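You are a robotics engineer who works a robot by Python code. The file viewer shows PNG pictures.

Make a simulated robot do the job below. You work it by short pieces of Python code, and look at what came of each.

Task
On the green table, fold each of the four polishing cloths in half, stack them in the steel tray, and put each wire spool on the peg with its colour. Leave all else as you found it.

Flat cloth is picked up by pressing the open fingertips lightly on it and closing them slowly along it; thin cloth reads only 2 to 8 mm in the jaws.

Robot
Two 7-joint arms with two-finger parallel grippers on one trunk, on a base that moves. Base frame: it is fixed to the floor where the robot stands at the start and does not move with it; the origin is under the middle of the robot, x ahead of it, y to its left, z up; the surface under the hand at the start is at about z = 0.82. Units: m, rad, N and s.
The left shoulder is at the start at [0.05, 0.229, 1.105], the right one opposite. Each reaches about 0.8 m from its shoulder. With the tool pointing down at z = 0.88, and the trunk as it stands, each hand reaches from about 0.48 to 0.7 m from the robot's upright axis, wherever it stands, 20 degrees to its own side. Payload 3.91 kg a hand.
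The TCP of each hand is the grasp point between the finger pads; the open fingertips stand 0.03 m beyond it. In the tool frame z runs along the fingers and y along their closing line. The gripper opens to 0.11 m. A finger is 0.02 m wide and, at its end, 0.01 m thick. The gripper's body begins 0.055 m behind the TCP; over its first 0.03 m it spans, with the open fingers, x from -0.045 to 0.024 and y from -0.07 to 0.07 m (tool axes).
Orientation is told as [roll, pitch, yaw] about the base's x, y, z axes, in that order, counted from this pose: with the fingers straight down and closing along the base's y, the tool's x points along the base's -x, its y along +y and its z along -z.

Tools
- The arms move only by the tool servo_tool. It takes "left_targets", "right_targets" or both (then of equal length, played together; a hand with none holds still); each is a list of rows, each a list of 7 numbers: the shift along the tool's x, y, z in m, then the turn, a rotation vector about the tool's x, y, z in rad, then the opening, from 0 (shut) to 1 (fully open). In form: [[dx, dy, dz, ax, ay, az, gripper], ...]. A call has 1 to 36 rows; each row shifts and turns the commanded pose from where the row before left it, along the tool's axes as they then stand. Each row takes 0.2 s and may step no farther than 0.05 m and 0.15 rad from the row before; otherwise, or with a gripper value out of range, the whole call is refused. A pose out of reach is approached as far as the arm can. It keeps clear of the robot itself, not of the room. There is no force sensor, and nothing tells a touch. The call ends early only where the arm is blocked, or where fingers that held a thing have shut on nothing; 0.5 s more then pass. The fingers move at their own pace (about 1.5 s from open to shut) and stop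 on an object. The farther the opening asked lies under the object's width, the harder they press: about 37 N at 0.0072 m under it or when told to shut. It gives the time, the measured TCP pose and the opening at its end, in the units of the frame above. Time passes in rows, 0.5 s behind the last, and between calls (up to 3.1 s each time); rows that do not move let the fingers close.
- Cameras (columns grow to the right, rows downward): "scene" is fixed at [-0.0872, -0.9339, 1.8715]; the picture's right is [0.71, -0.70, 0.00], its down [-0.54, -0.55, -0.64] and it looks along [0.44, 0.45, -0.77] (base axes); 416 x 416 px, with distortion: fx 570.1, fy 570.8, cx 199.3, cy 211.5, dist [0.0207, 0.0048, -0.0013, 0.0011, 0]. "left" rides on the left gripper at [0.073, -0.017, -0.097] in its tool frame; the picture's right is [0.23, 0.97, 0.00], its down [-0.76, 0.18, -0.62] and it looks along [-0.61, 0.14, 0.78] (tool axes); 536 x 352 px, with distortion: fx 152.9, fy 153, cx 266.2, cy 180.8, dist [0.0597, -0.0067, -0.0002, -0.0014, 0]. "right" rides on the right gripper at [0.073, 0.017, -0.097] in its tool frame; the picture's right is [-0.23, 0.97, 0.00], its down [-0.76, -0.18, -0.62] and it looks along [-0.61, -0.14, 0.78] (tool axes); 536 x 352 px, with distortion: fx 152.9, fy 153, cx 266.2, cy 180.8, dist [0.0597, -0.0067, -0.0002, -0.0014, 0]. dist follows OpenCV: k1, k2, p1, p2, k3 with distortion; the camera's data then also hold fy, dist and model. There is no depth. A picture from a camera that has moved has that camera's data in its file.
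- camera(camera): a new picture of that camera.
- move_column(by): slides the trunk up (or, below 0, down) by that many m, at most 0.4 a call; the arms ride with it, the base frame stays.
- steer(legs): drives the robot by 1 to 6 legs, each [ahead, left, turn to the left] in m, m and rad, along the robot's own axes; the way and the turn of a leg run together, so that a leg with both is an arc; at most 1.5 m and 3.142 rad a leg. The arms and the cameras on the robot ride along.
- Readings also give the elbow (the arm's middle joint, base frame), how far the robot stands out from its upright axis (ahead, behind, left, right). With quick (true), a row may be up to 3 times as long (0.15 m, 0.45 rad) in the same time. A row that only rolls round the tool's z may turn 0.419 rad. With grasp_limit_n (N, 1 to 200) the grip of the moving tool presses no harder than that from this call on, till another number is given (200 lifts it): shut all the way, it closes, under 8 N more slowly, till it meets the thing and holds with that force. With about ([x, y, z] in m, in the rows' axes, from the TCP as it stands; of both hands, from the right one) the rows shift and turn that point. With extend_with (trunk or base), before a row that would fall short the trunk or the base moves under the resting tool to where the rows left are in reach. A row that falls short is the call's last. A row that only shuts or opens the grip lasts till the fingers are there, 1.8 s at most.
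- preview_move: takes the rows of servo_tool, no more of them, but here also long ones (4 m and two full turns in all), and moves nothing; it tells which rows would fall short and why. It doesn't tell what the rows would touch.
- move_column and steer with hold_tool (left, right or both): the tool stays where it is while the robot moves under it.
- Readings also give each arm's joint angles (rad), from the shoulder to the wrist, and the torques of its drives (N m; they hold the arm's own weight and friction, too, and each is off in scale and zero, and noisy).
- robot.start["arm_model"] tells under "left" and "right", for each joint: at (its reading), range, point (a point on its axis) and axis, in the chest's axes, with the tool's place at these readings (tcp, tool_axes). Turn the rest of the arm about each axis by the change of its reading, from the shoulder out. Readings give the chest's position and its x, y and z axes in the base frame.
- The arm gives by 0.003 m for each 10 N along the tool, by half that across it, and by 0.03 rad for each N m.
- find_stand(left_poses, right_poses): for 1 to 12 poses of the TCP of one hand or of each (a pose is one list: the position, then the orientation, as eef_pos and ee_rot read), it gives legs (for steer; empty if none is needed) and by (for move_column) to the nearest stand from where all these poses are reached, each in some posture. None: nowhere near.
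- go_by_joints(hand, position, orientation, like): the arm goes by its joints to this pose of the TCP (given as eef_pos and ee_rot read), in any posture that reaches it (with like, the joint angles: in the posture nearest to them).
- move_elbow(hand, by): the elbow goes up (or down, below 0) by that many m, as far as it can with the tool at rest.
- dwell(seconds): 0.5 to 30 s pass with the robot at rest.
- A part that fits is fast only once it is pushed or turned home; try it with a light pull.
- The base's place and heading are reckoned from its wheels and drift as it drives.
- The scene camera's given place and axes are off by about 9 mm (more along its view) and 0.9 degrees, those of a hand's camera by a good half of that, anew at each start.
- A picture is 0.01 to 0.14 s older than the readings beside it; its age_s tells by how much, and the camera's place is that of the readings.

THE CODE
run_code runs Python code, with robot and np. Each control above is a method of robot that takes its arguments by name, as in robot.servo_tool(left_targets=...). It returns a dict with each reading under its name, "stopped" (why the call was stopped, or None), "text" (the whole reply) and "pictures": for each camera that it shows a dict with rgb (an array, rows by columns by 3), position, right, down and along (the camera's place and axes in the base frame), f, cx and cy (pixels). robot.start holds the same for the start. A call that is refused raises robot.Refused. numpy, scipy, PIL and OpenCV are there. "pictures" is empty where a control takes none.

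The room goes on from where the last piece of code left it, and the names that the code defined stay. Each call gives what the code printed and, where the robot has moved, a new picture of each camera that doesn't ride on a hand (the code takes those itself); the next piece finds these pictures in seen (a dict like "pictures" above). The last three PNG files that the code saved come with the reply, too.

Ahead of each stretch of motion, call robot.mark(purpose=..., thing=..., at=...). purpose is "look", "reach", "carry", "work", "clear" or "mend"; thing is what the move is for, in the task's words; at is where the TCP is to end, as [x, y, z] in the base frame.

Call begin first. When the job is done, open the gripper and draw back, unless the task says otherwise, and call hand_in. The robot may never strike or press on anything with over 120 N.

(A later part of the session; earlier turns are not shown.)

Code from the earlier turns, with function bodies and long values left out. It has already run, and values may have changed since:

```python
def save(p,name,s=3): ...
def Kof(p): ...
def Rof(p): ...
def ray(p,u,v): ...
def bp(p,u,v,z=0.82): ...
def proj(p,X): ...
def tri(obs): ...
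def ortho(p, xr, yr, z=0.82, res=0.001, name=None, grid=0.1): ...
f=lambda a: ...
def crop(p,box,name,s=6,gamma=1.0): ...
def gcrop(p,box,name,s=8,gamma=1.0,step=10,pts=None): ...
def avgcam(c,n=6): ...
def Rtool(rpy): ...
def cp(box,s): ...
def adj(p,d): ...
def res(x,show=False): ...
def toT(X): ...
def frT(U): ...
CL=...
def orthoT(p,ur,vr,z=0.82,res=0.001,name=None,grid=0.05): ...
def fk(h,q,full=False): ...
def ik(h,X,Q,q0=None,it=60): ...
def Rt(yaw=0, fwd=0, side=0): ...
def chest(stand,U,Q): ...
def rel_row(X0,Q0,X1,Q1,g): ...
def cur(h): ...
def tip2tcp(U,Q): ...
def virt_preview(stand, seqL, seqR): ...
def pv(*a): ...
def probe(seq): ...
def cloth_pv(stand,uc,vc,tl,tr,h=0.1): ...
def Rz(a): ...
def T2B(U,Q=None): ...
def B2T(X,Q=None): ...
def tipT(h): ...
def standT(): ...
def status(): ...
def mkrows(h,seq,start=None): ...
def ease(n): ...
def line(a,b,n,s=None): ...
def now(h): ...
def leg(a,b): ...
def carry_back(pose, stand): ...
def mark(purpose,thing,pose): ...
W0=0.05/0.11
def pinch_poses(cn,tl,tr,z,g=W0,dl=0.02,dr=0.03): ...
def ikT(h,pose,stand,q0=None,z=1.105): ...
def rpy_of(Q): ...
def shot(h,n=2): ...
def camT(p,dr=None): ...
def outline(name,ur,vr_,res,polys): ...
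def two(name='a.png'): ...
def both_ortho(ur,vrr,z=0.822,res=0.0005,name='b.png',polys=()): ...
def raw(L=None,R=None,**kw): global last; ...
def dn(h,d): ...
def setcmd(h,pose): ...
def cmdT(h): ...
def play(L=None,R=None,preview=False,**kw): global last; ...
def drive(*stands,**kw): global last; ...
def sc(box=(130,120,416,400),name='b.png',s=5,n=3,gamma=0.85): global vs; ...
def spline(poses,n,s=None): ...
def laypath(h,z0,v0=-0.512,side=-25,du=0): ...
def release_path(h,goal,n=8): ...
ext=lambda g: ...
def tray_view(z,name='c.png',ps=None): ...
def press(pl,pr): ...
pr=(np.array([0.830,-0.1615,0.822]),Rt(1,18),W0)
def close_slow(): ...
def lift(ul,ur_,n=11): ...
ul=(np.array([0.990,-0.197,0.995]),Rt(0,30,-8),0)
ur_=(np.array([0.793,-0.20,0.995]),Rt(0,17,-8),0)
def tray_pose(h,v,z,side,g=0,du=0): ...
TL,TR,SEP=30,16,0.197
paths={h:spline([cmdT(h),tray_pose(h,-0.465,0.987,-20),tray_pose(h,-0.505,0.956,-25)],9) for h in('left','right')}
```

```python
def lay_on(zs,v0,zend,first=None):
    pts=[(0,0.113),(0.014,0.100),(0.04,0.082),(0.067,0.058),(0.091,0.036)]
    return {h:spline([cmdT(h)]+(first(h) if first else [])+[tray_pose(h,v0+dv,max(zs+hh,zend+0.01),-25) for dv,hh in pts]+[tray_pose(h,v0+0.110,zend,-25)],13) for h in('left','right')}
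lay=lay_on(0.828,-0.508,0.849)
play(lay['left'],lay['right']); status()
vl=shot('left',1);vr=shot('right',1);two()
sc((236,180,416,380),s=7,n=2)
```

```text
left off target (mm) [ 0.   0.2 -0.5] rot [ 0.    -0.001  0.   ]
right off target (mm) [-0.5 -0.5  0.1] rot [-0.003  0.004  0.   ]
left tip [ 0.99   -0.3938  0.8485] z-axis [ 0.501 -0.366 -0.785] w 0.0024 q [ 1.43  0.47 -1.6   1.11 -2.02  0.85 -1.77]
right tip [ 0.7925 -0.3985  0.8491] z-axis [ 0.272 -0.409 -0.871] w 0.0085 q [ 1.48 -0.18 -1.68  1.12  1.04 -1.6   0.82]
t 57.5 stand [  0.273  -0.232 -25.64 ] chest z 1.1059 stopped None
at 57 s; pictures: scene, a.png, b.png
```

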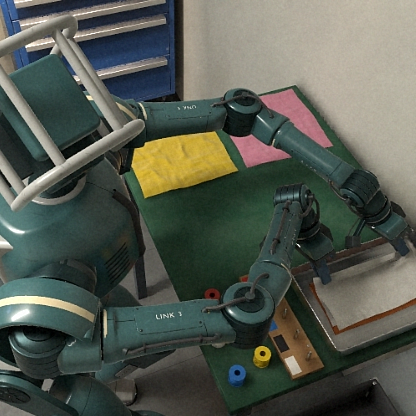

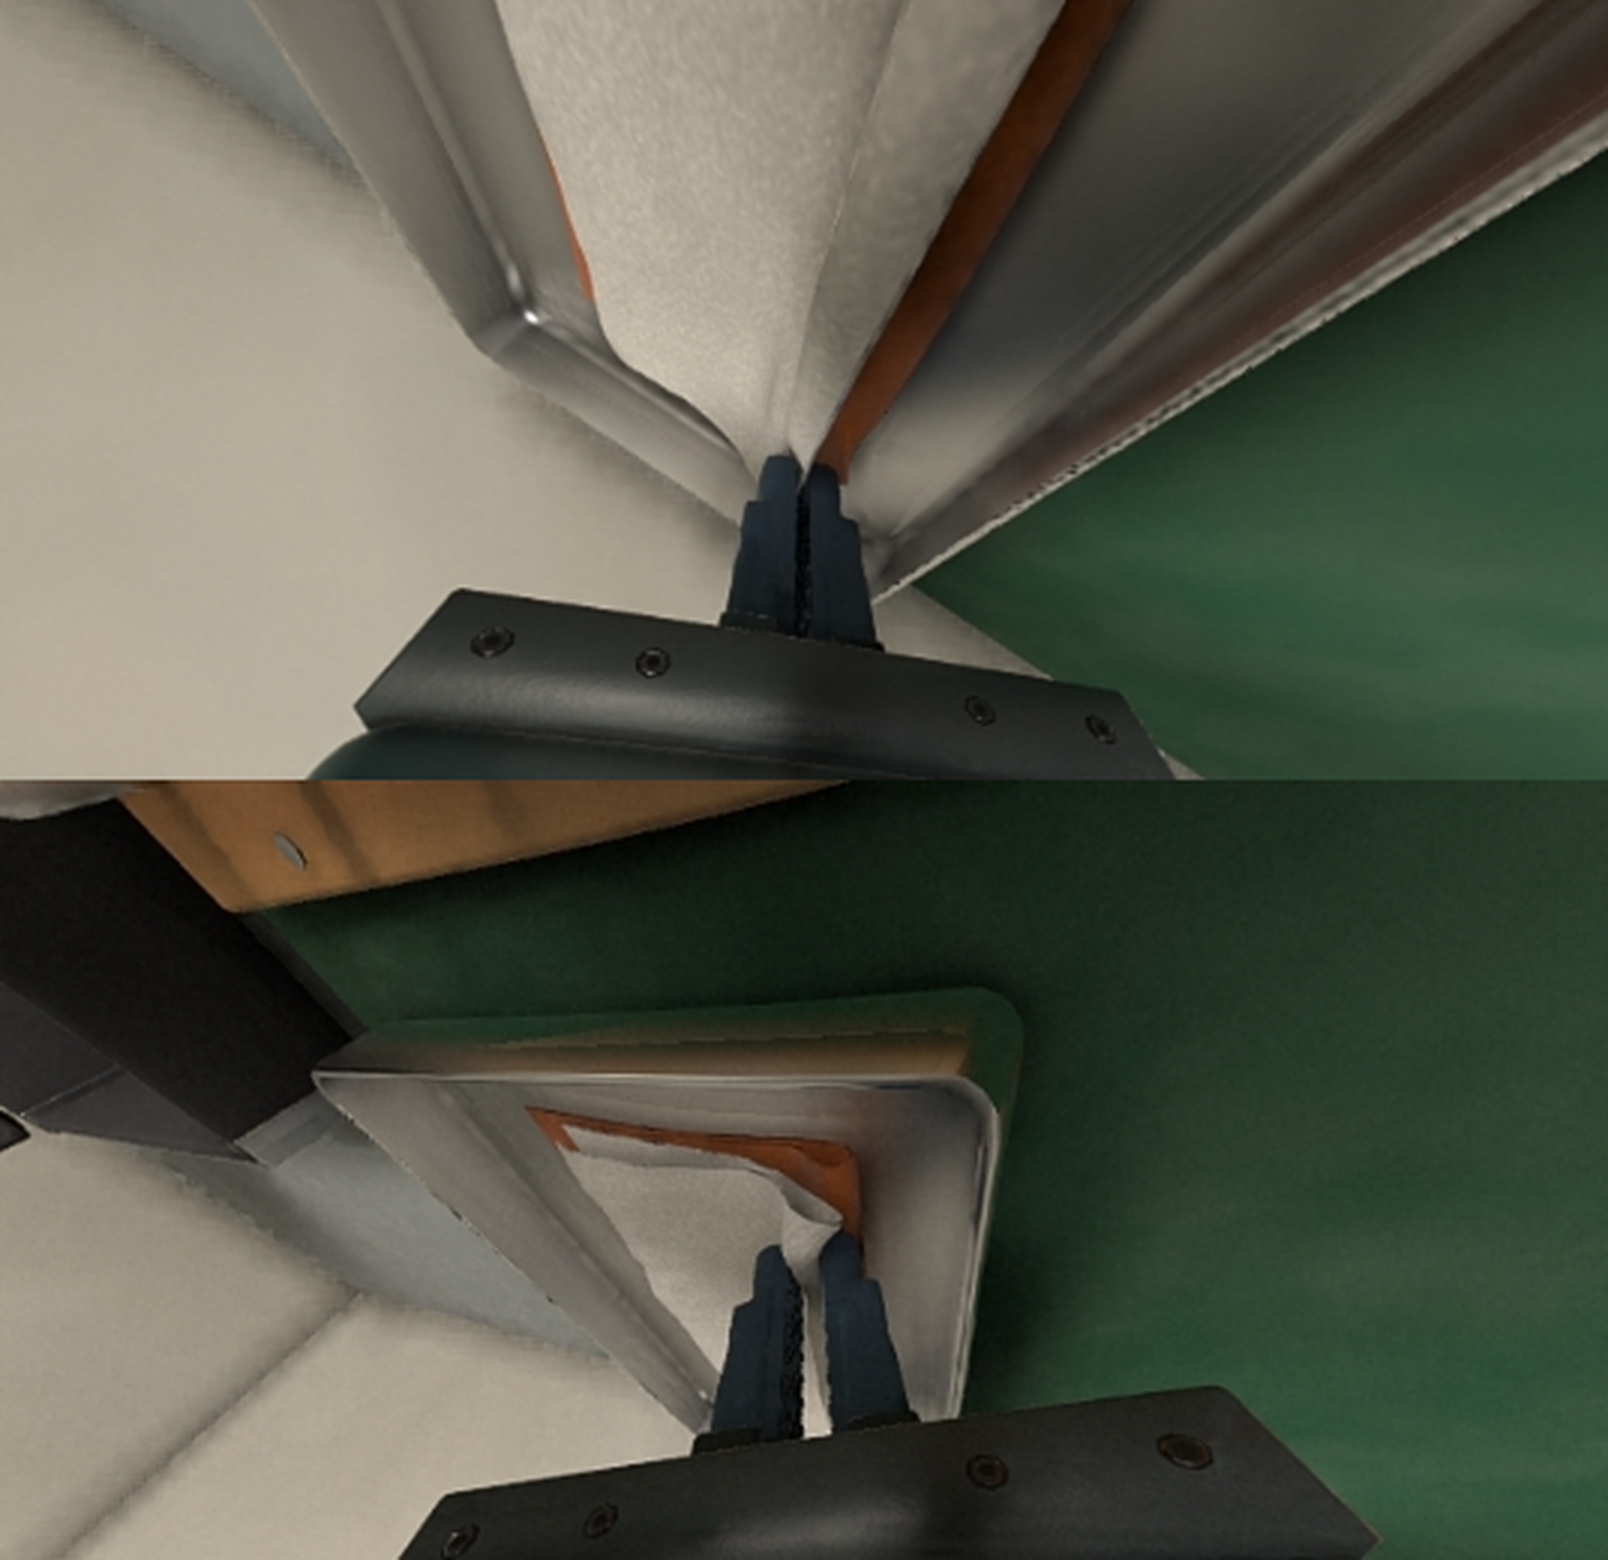

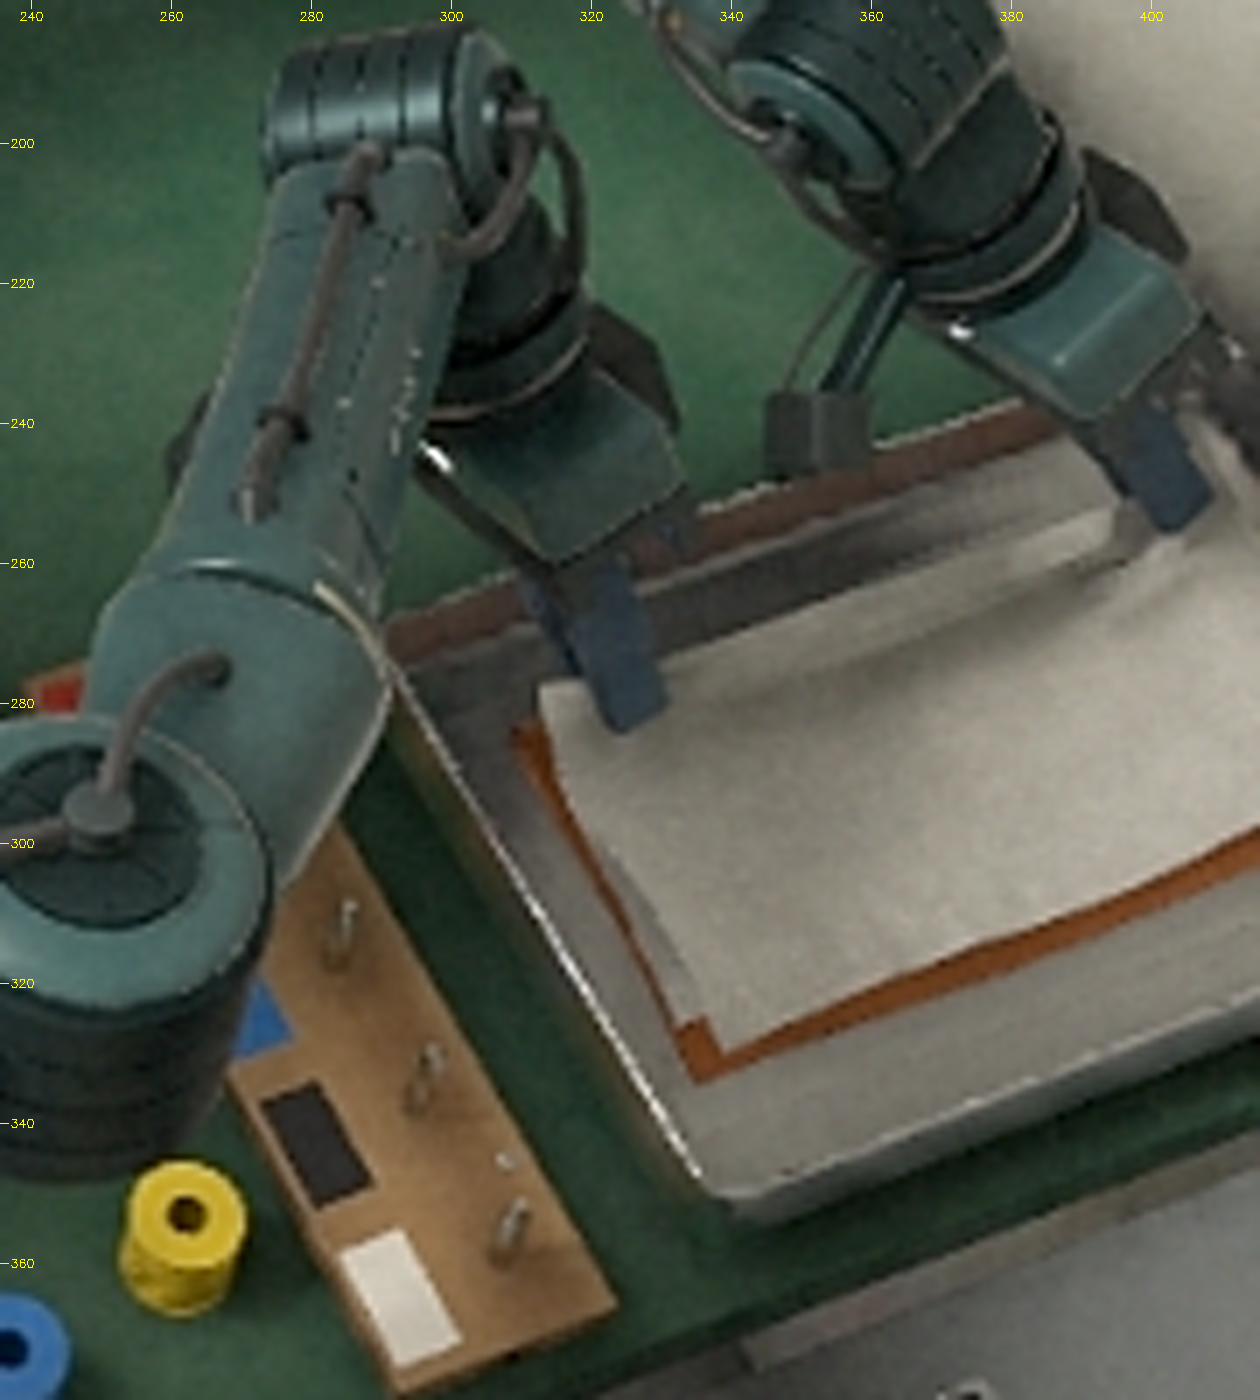

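```python
SY=(0.165,0.16,-24)
hl,hr=pinch_poses('yellow',30,15,0.925,dl=0.02,dr=0.032)
gl,gr=carry_back(hl,SY),carry_back(hr,SY)
def release_path(h,goal,n=9):
    U,Q,g=cmdT(h); w=0.024/0.11
    s=[(U+[0,0,0.0015],Q,0.014/0.11),(U+[0,0,0.003],Q,w),(U+[0,0,0.004],Q,w)]
    a=s[-1]; mid=(a[0]+[-0.006,0.016,0.045],Q,w+0.03)
    return s+spline([a,mid,goal],n)
Ls,Rs=release_path('left',gl),release_path('right',gr)
t=play(Ls+ext(gl),Rs+ext(gr),preview=True); print(t)
if t.startswith('every'):
    mark('clear','white polishing cloth',gr)
    play(Ls,Rs); status()
    vl=shot('left',1);vr=shot('right',2);two()
    sc((236,180,416,380),s=7); tray_view(0.832)
```

```text
every row is in reach
left off target (mm) [ 0.1  0.3 -0.1] rot [ 0.004  0.002 -0.   ]
right off target (mm) [ 0.2 -0.7 -0.5] rot [-0.002 -0.     0.001]
left tip [ 0.8473 -0.2987  0.9249] z-axis [ 0.499 -0.005 -0.867] w 0.0507 q [ 1.69  0.67 -1.7   1.82 -2.01  1.52 -1.54]
right tip [ 0.6452 -0.2963  0.9245] z-axis [ 0.259 -0.006 -0.966] w 0.0503 q [ 1.47  0.01 -1.39  1.82  1.25 -1.72  1.32]
t 60.8 stand [  0.273  -0.232 -25.64 ] chest z 1.1061 stopped None
at 61 s; pictures: scene, a.png, b.png, c.png
```

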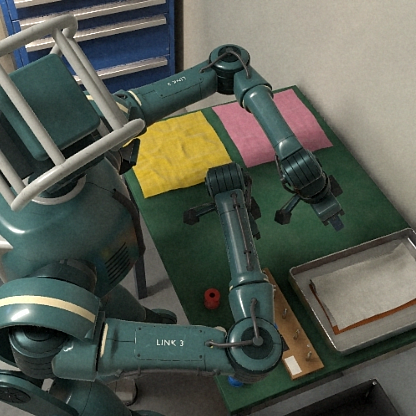

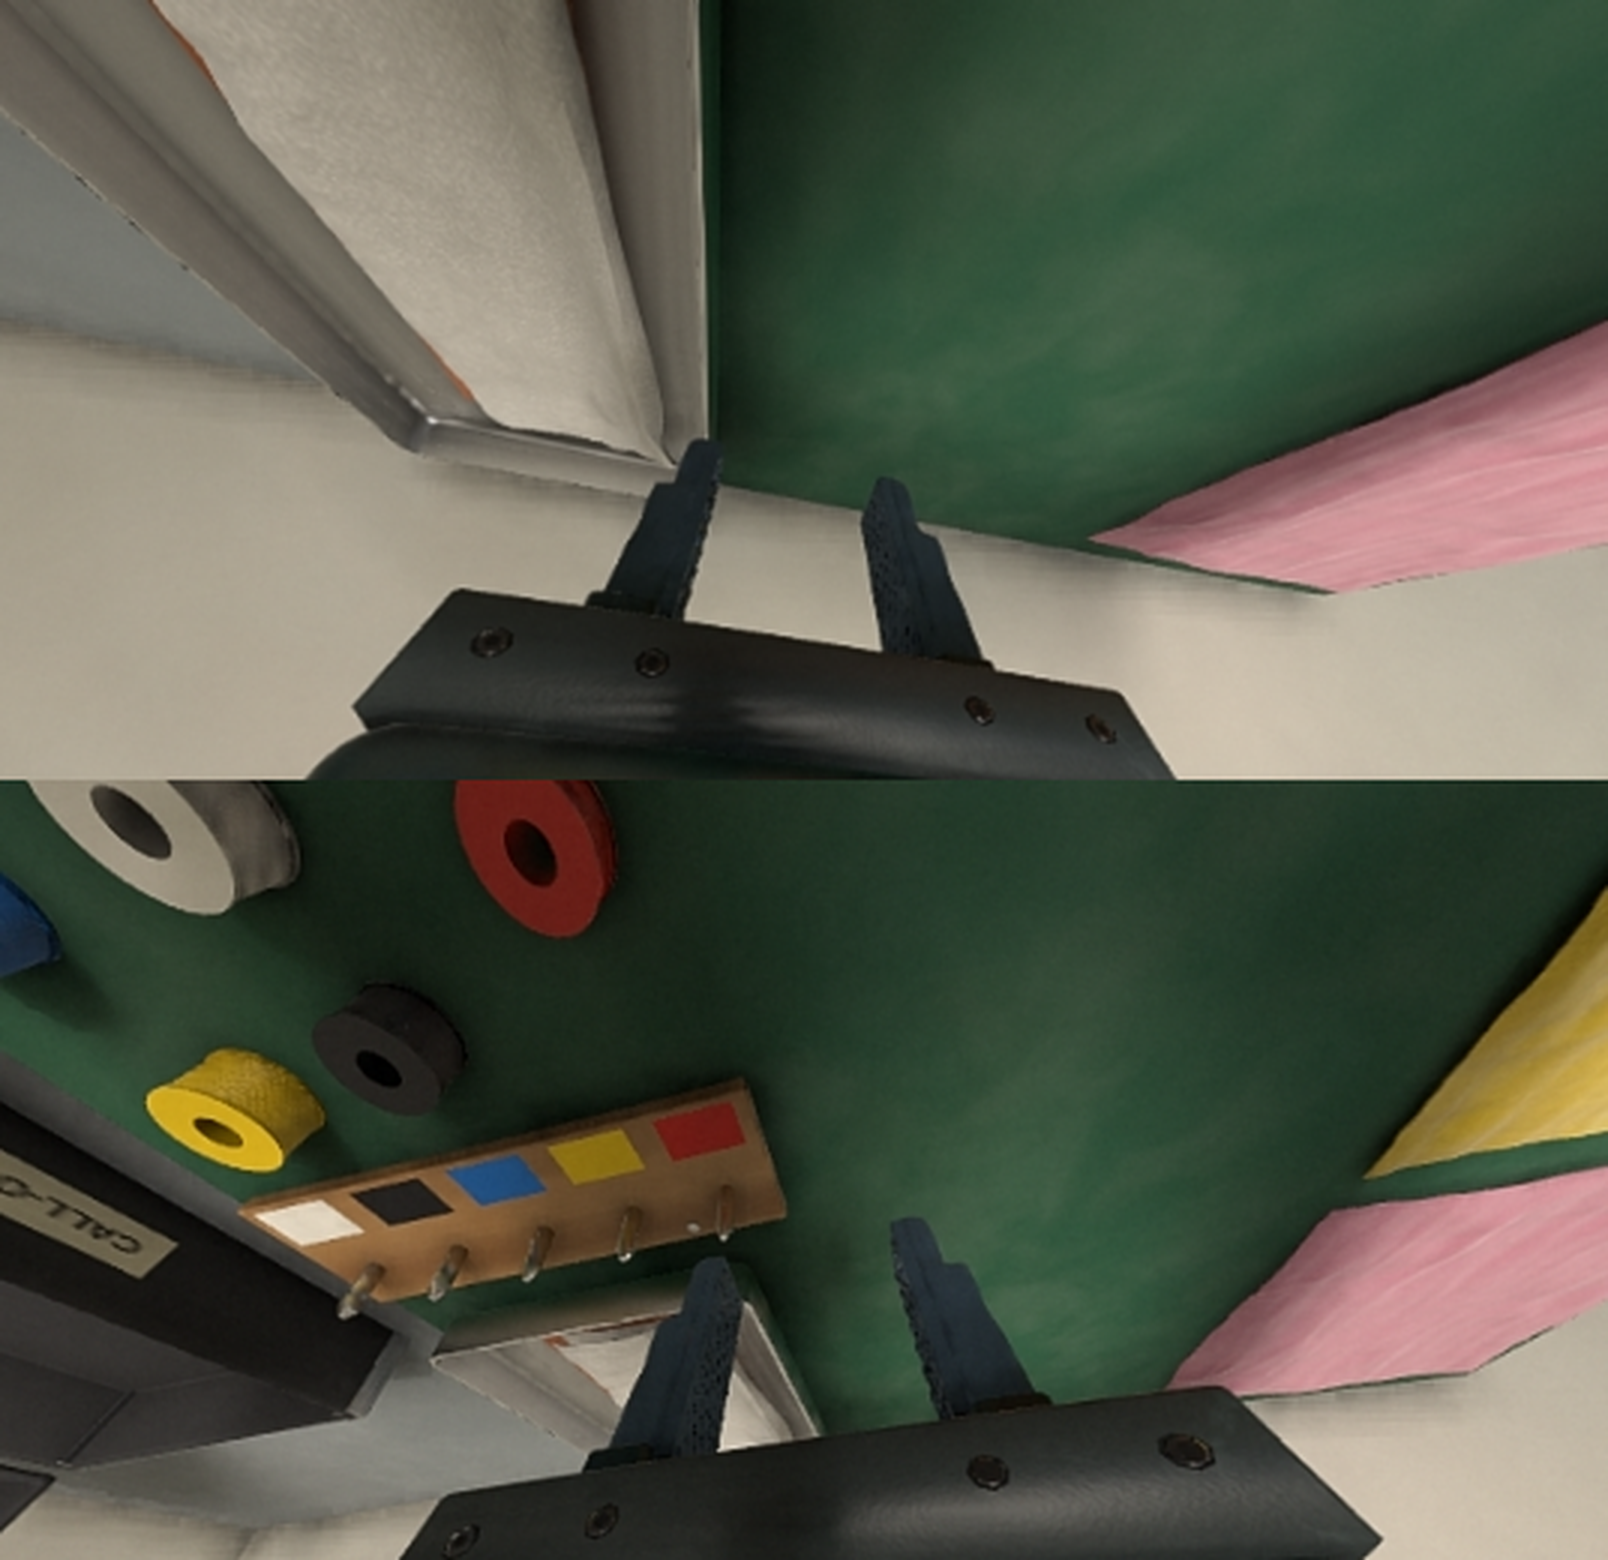

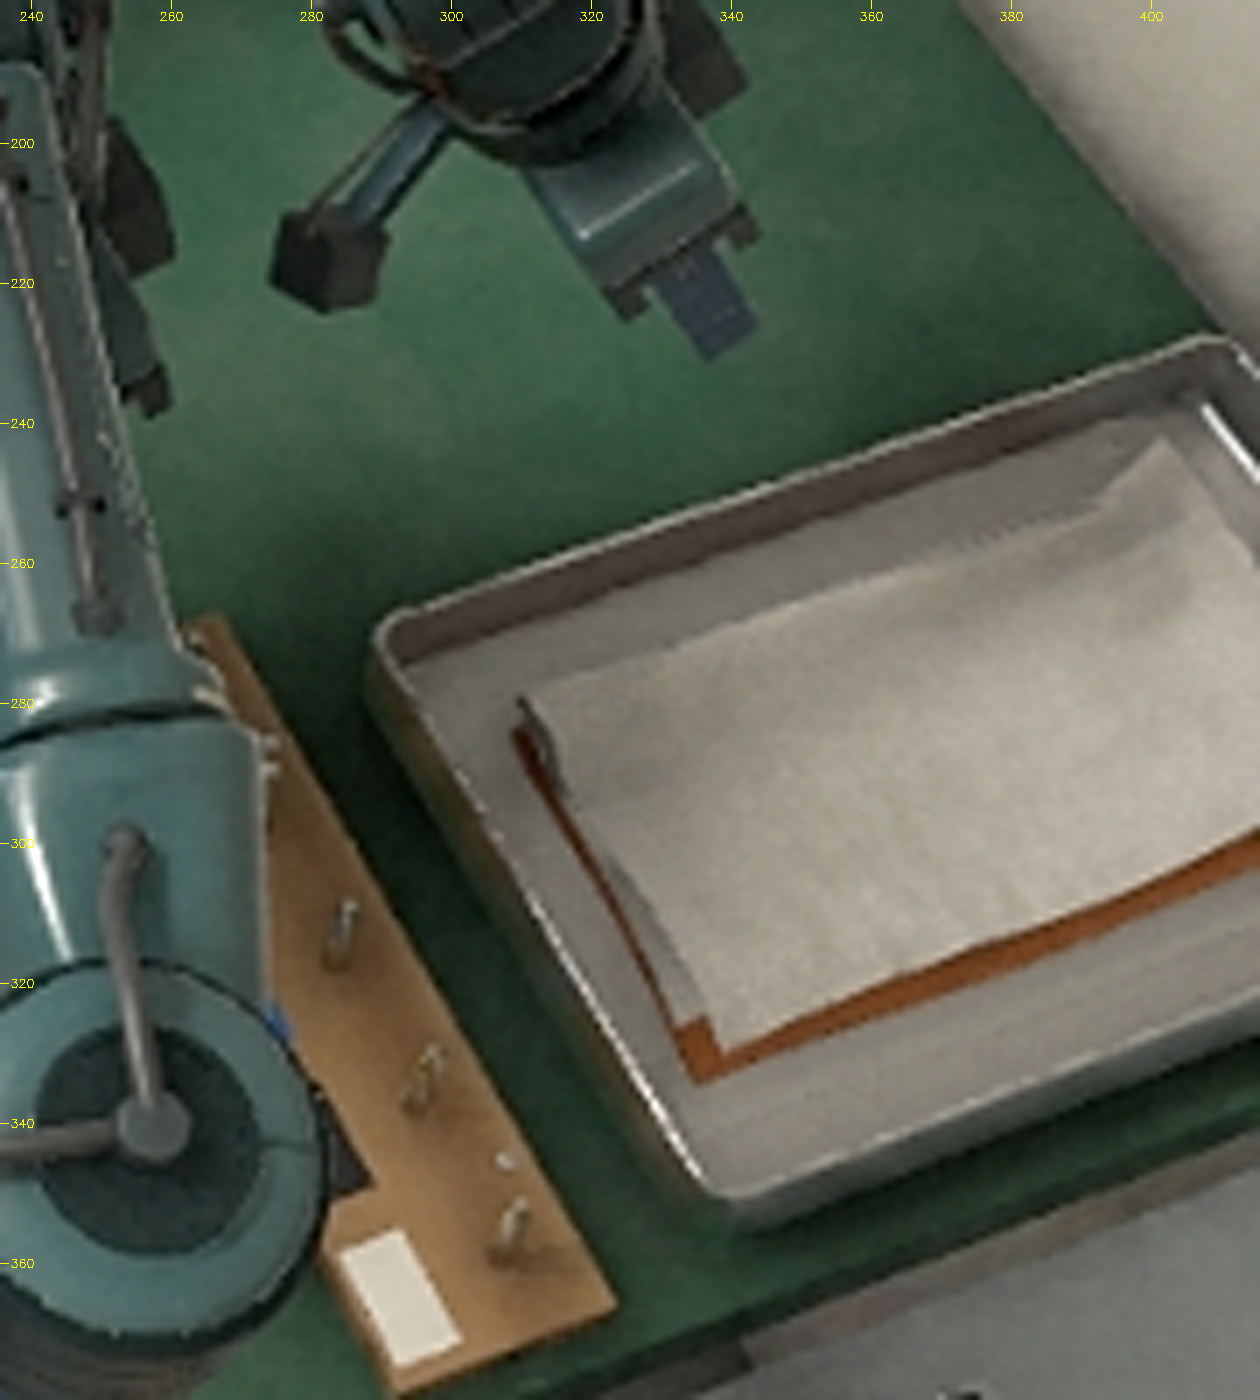

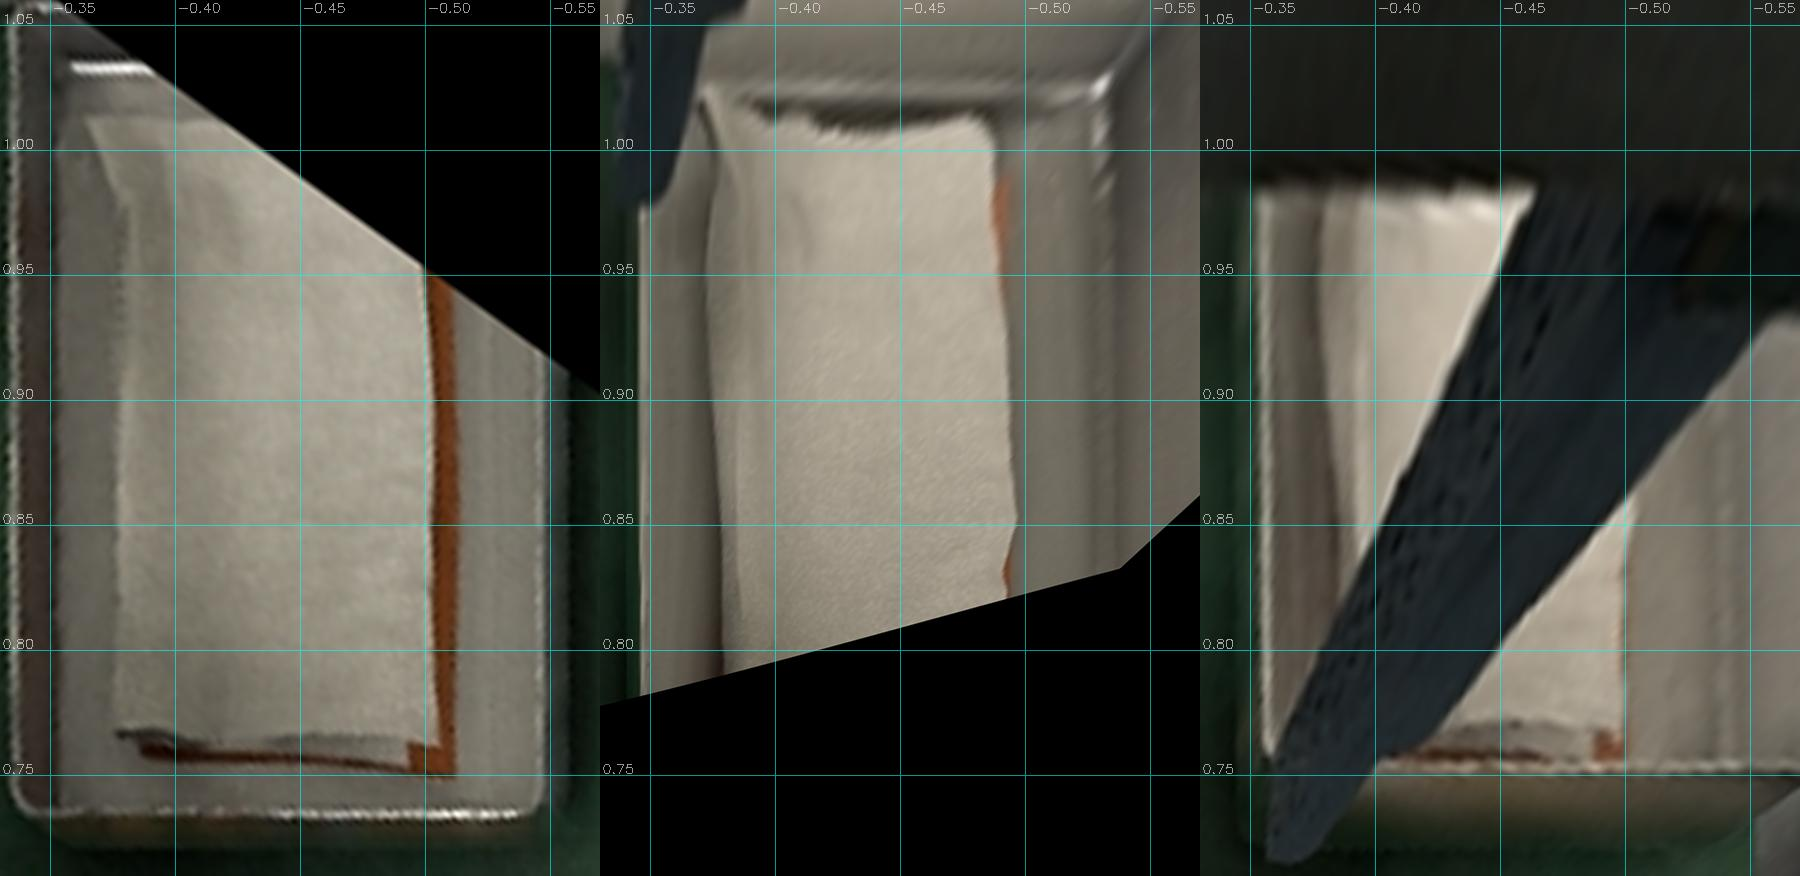

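```python
E=cp((236,180),7)
print('white far fold corner',tri([(camT(vs),*E(1160,440)),(camT(vl),f(672),f(463))]))
gcrop(vr,(170,150,290,230),'a.png',12,0.8)
mark('reach','yellow polishing cloth',hr)
drive(SY); status()
vl=shot('left');vr=shot('right')
both_ortho((0.47,0.85),(-0.08,0.30),polys=CL.values())
```

```text
white far fold corner (array([ 1.00648738, -0.36904223,  0.83873262]), [np.float64(0.0003017336967374274), np.float64(0.0003017336967375981)])
left tip [0.7421 0.103  0.9245] z-axis [ 0.499  0.009 -0.867] w 0.0507 q [ 1.69  0.67 -1.7   1.82 -2.01  1.51 -1.54]
right tip [0.5397 0.1    0.9244] z-axis [ 0.259  0.001 -0.966] w 0.0503 q [ 1.47  0.   -1.39  1.82  1.25 -1.72  1.33]
t 64.2 stand [  0.168   0.153 -23.806] chest z 1.1061 stopped None
at 64 s; pictures: scene, a.png, b.png
```

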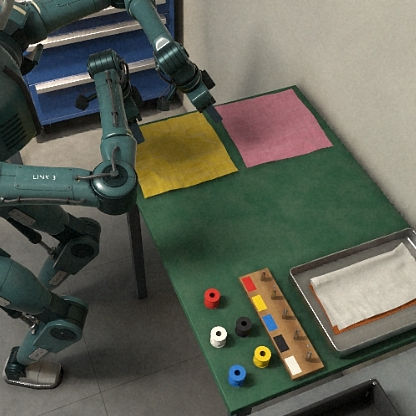

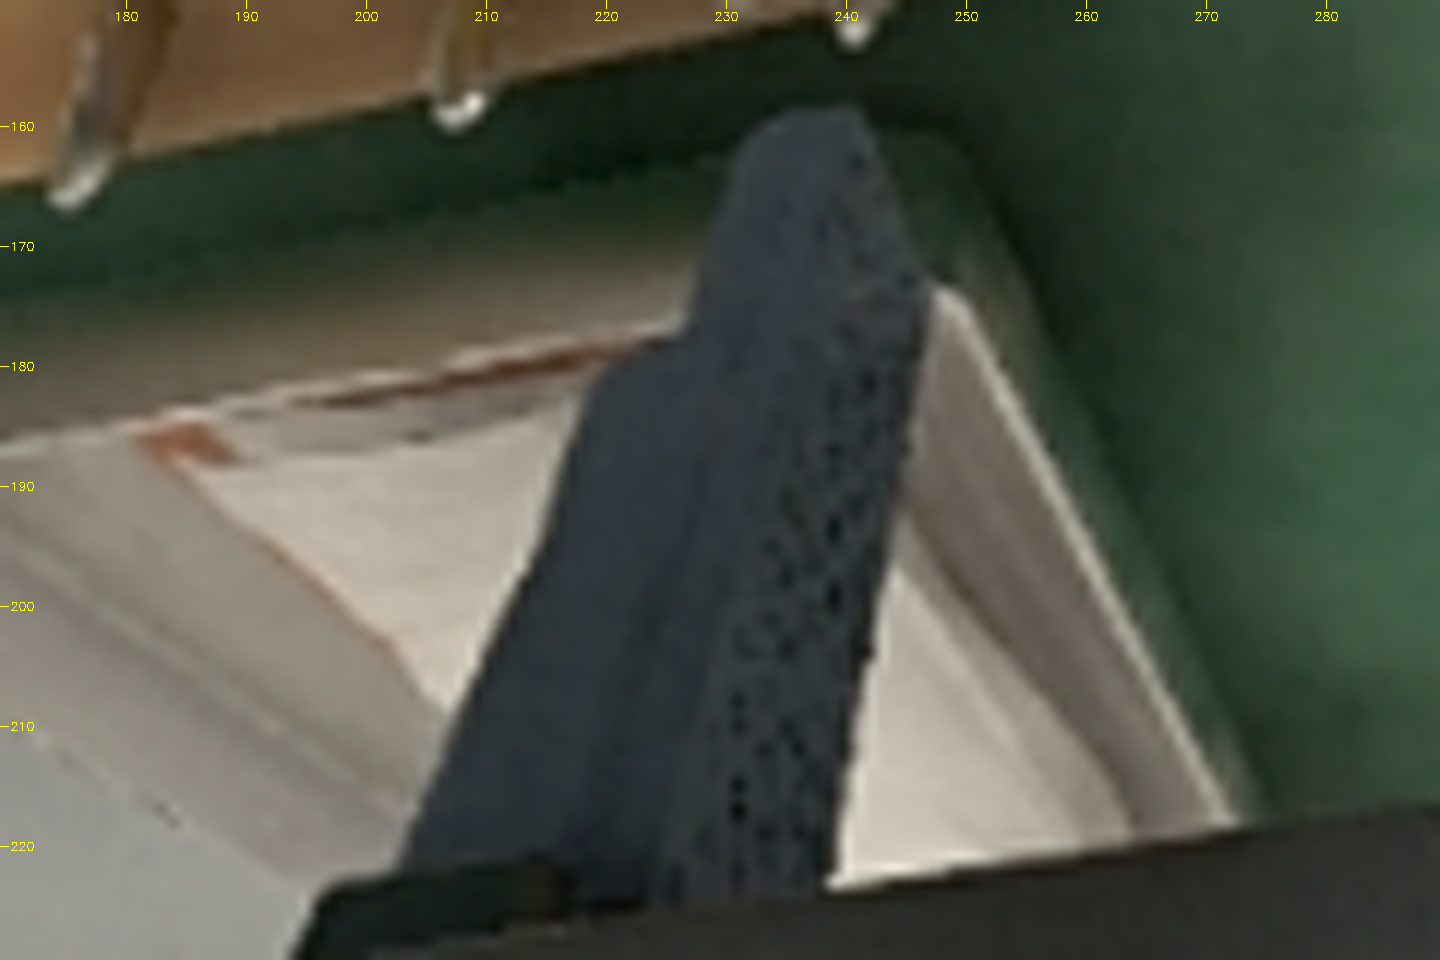

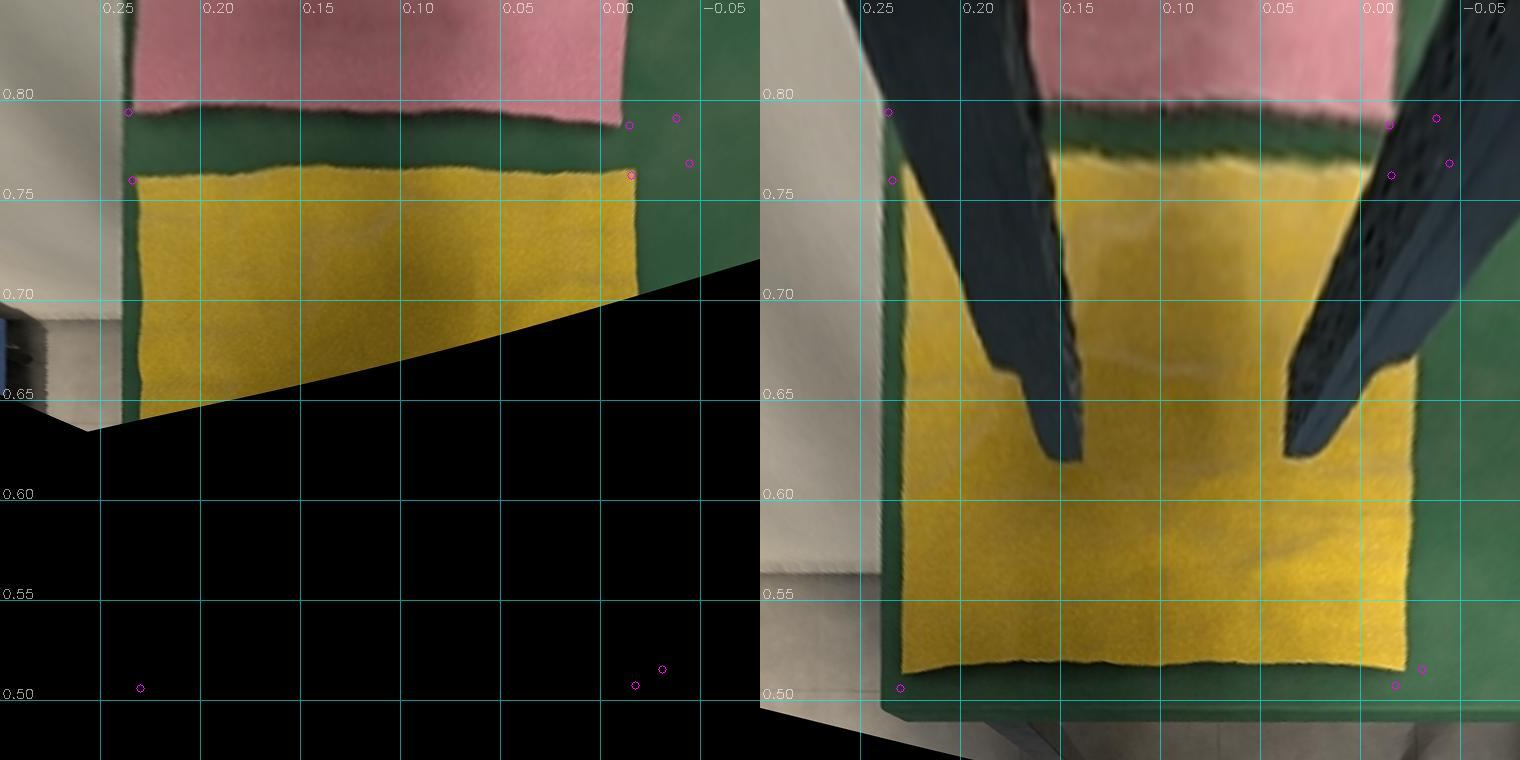

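```python
pl=(np.array([0.745,0.1075,0.821]),Rt(0.5,30),W0); pr=(np.array([0.547,0.104,0.822]),Rt(0.5,15),W0)
mark('reach','yellow polishing cloth',pr)
press(pl,pr); status()
lag=[tipT(h)[0][2]-p[0][2] for h,p in(('left',pl),('right',pr))]
def close_slow():
    ws=[0.047,0.0435,0.040,0.0365,0.033,0.0295,0.026,0.0225,0.019,0.0155,0.012]
    s={}
    for h in('left','right'):
        U,Q,g=cmdT(h); s[h]=[(U+[0,0,0.00005*(i+1)],Q,w/0.11) for i,w in enumerate(ws)]; s[h].append((s[h][-1][0],Q,0))
    play(s['left'],s['right'])
if min(lag)>0.002 and max(lag)<0.007:
    mark('work','yellow polishing cloth',pr); close_slow(); status()
vl=shot('left',1);vr=shot('right',1);two()
both_ortho((0.47,0.85),(-0.08,0.30),polys=CL.values())
```

```text
left off target (mm) [-0.2 -0.5  2.7] rot [ 0.002 -0.005  0.001]
right off target (mm) [0.1 0.7 3.2] rot [-0.004 -0.002  0.001]
shoulder torque (13.74, 16.23) (11.42, 13.46)
left tip [0.7448 0.107  0.8237] z-axis [ 0.505  0.006 -0.863] w 0.0483 q [ 1.51  0.65 -1.79  1.78 -2.21  1.36 -1.45]
right tip [0.5471 0.1047 0.8252] z-axis [ 0.261 -0.001 -0.965] w 0.0503 q [ 1.31  0.01 -1.56  1.76  1.06 -1.56  1.31]
t 66.3 stand [  0.168   0.154 -23.806] chest z 1.1065 stopped None
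left off target (mm) [0.2 1.7 2.3] rot [ 0.004 -0.008  0.006]
right off target (mm) [0.3 1.3 3.2] rot [ 0.    -0.005  0.003]
left tip [0.7452 0.1092 0.8238] z-axis [ 0.507  0.011 -0.862] w 0.0034 q [ 1.51  0.66 -1.79  1.78 -2.22  1.37 -1.45]
right tip [0.5473 0.1053 0.8258] z-axis [ 0.264  0.003 -0.965] w 0.0027 q [ 1.3   0.01 -1.56  1.77  1.05 -1.56  1.31]
t 75.9 stand [  0.168   0.154 -23.806] chest z 1.1064 stopped None
at 76 s; pictures: scene, a.png, b.png
```

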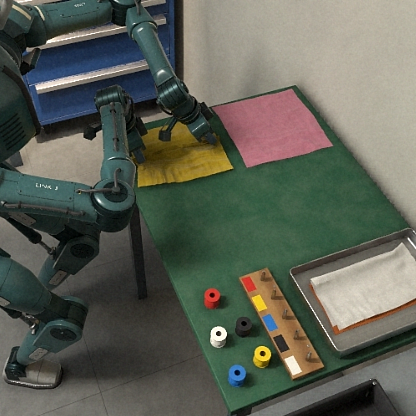

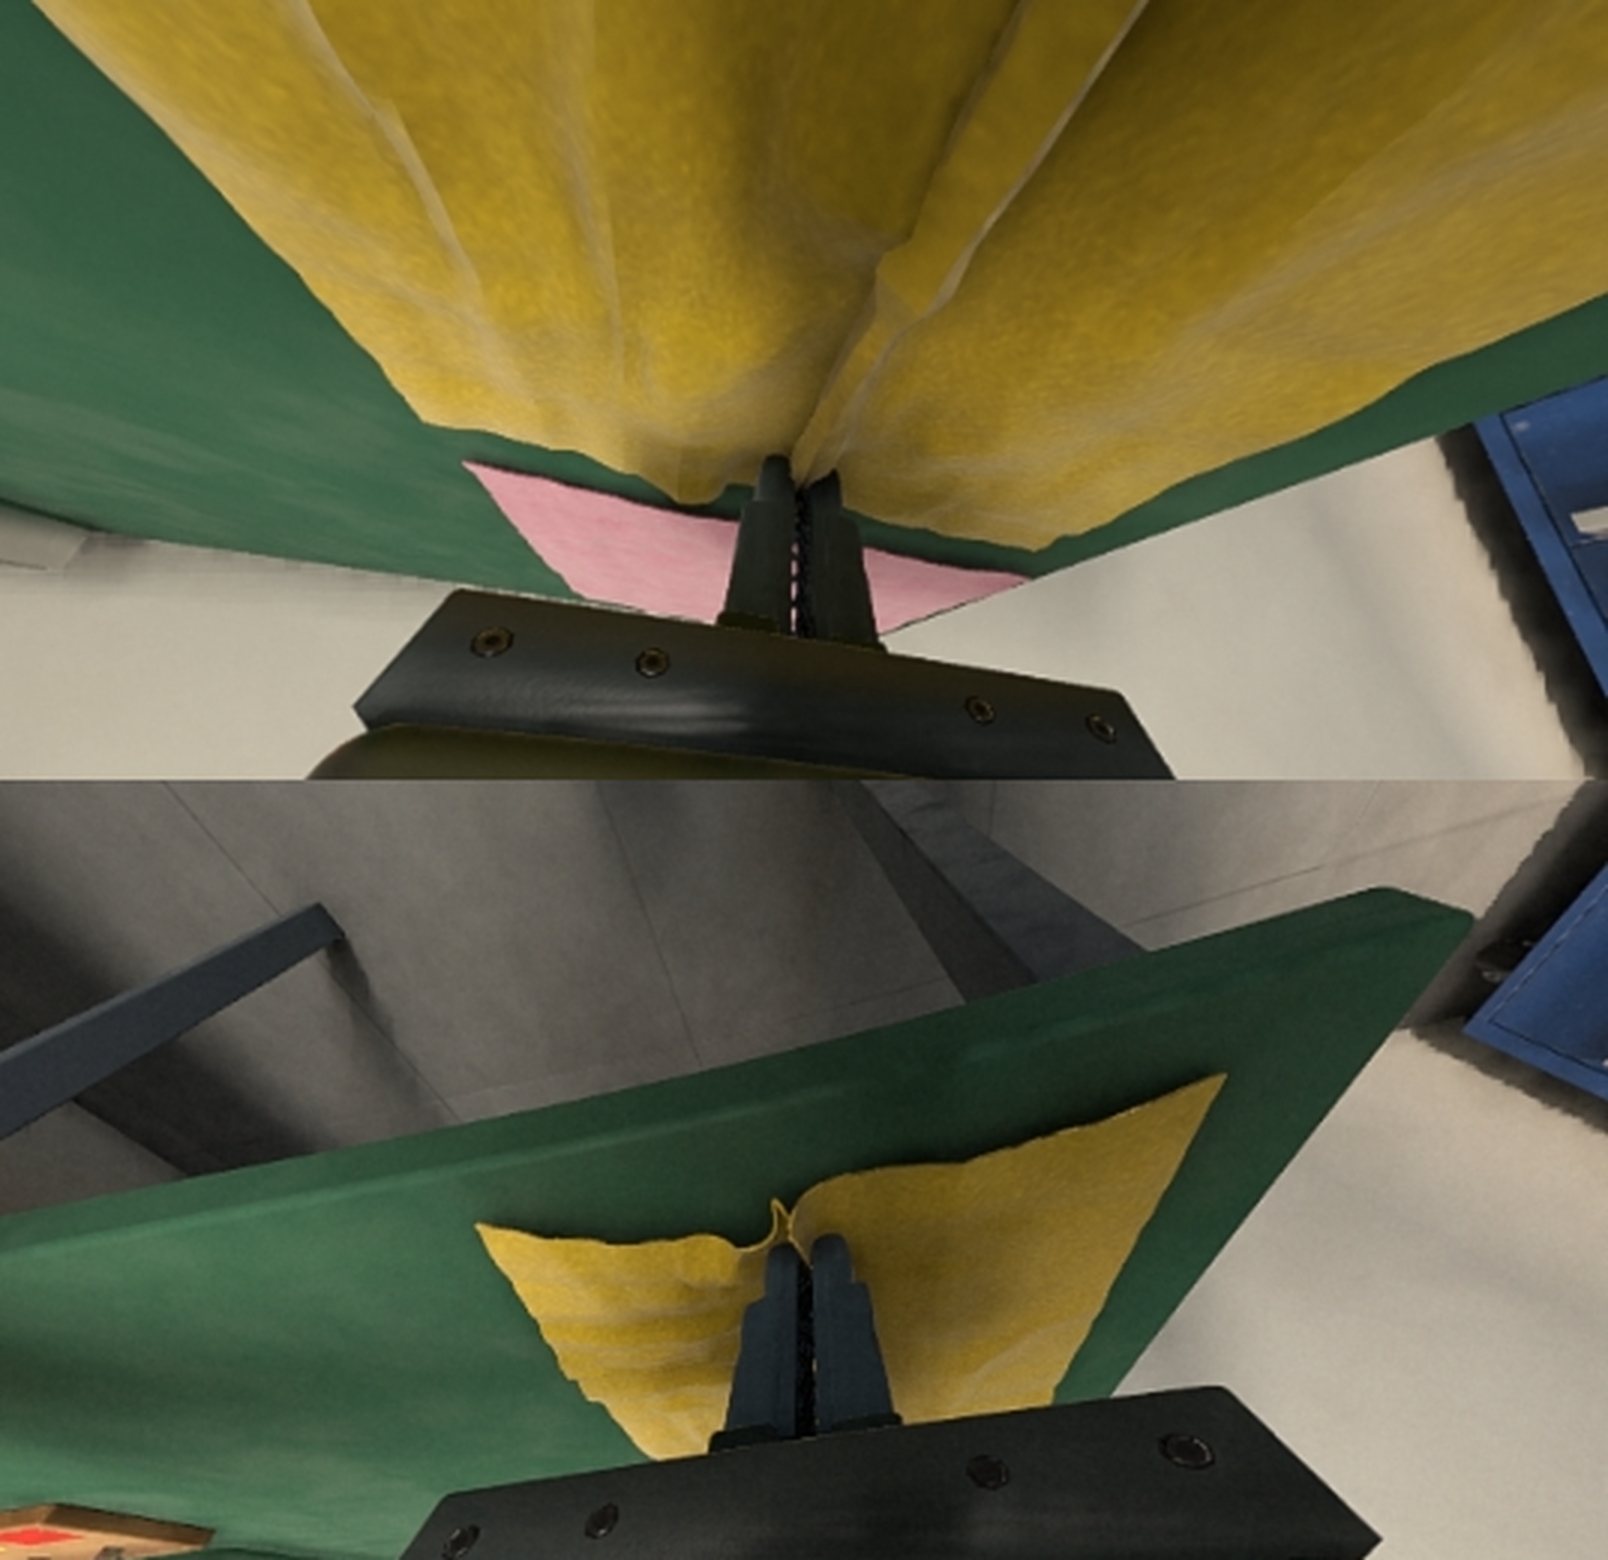

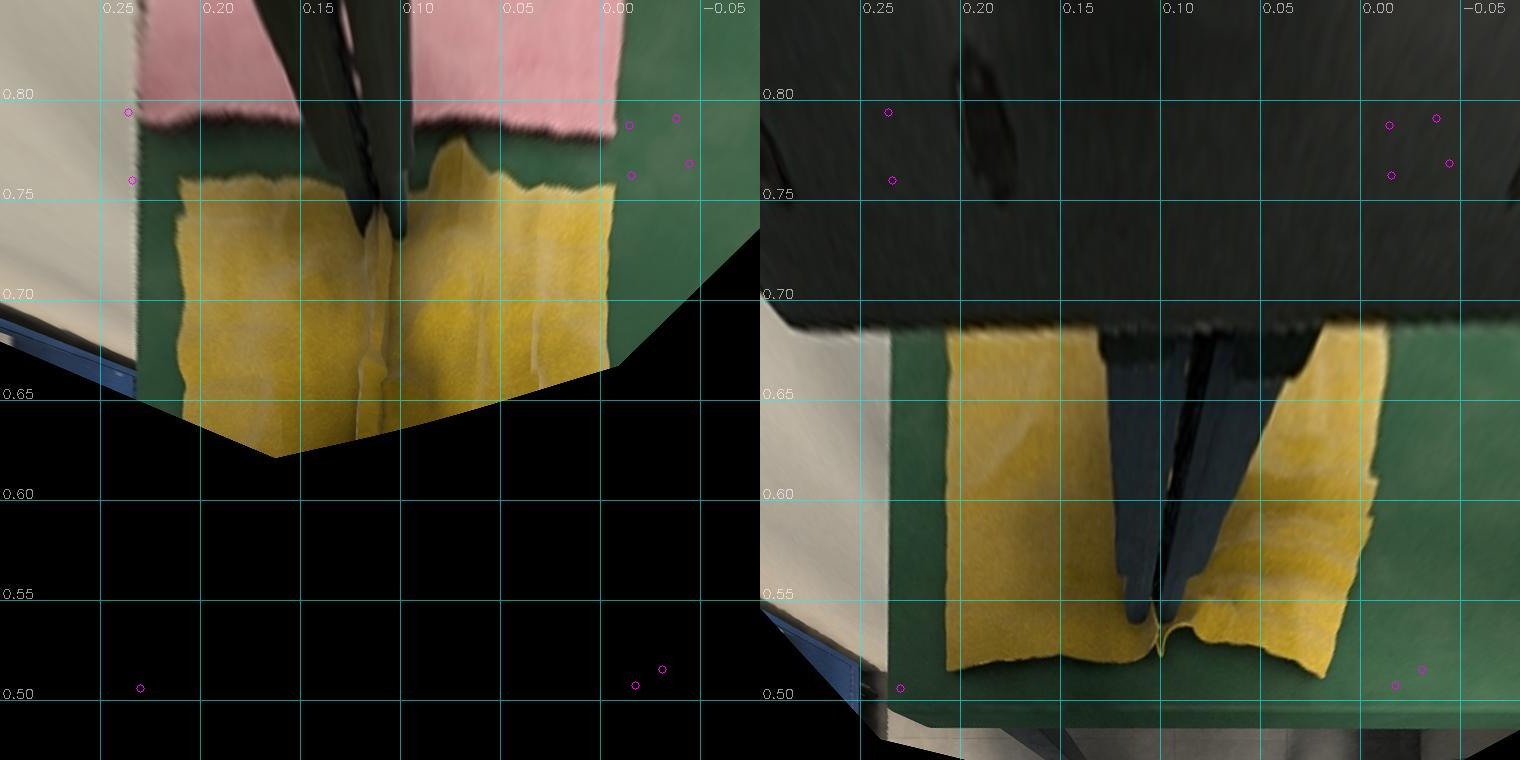

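```python
vs=avgcam('scene',4)
gcrop(vs,(115,105,255,205),'a.png',11,0.85,10)
gcrop(vl,(120,60,400,210),'b.png',6,0.8,20)
ortho(camT(vs),(0.47,0.85),(-0.08,0.30),0.823,0.0004,'c.png',0.05);
```

```text
at 76 s; pictures: a.png, b.png, c.png
```

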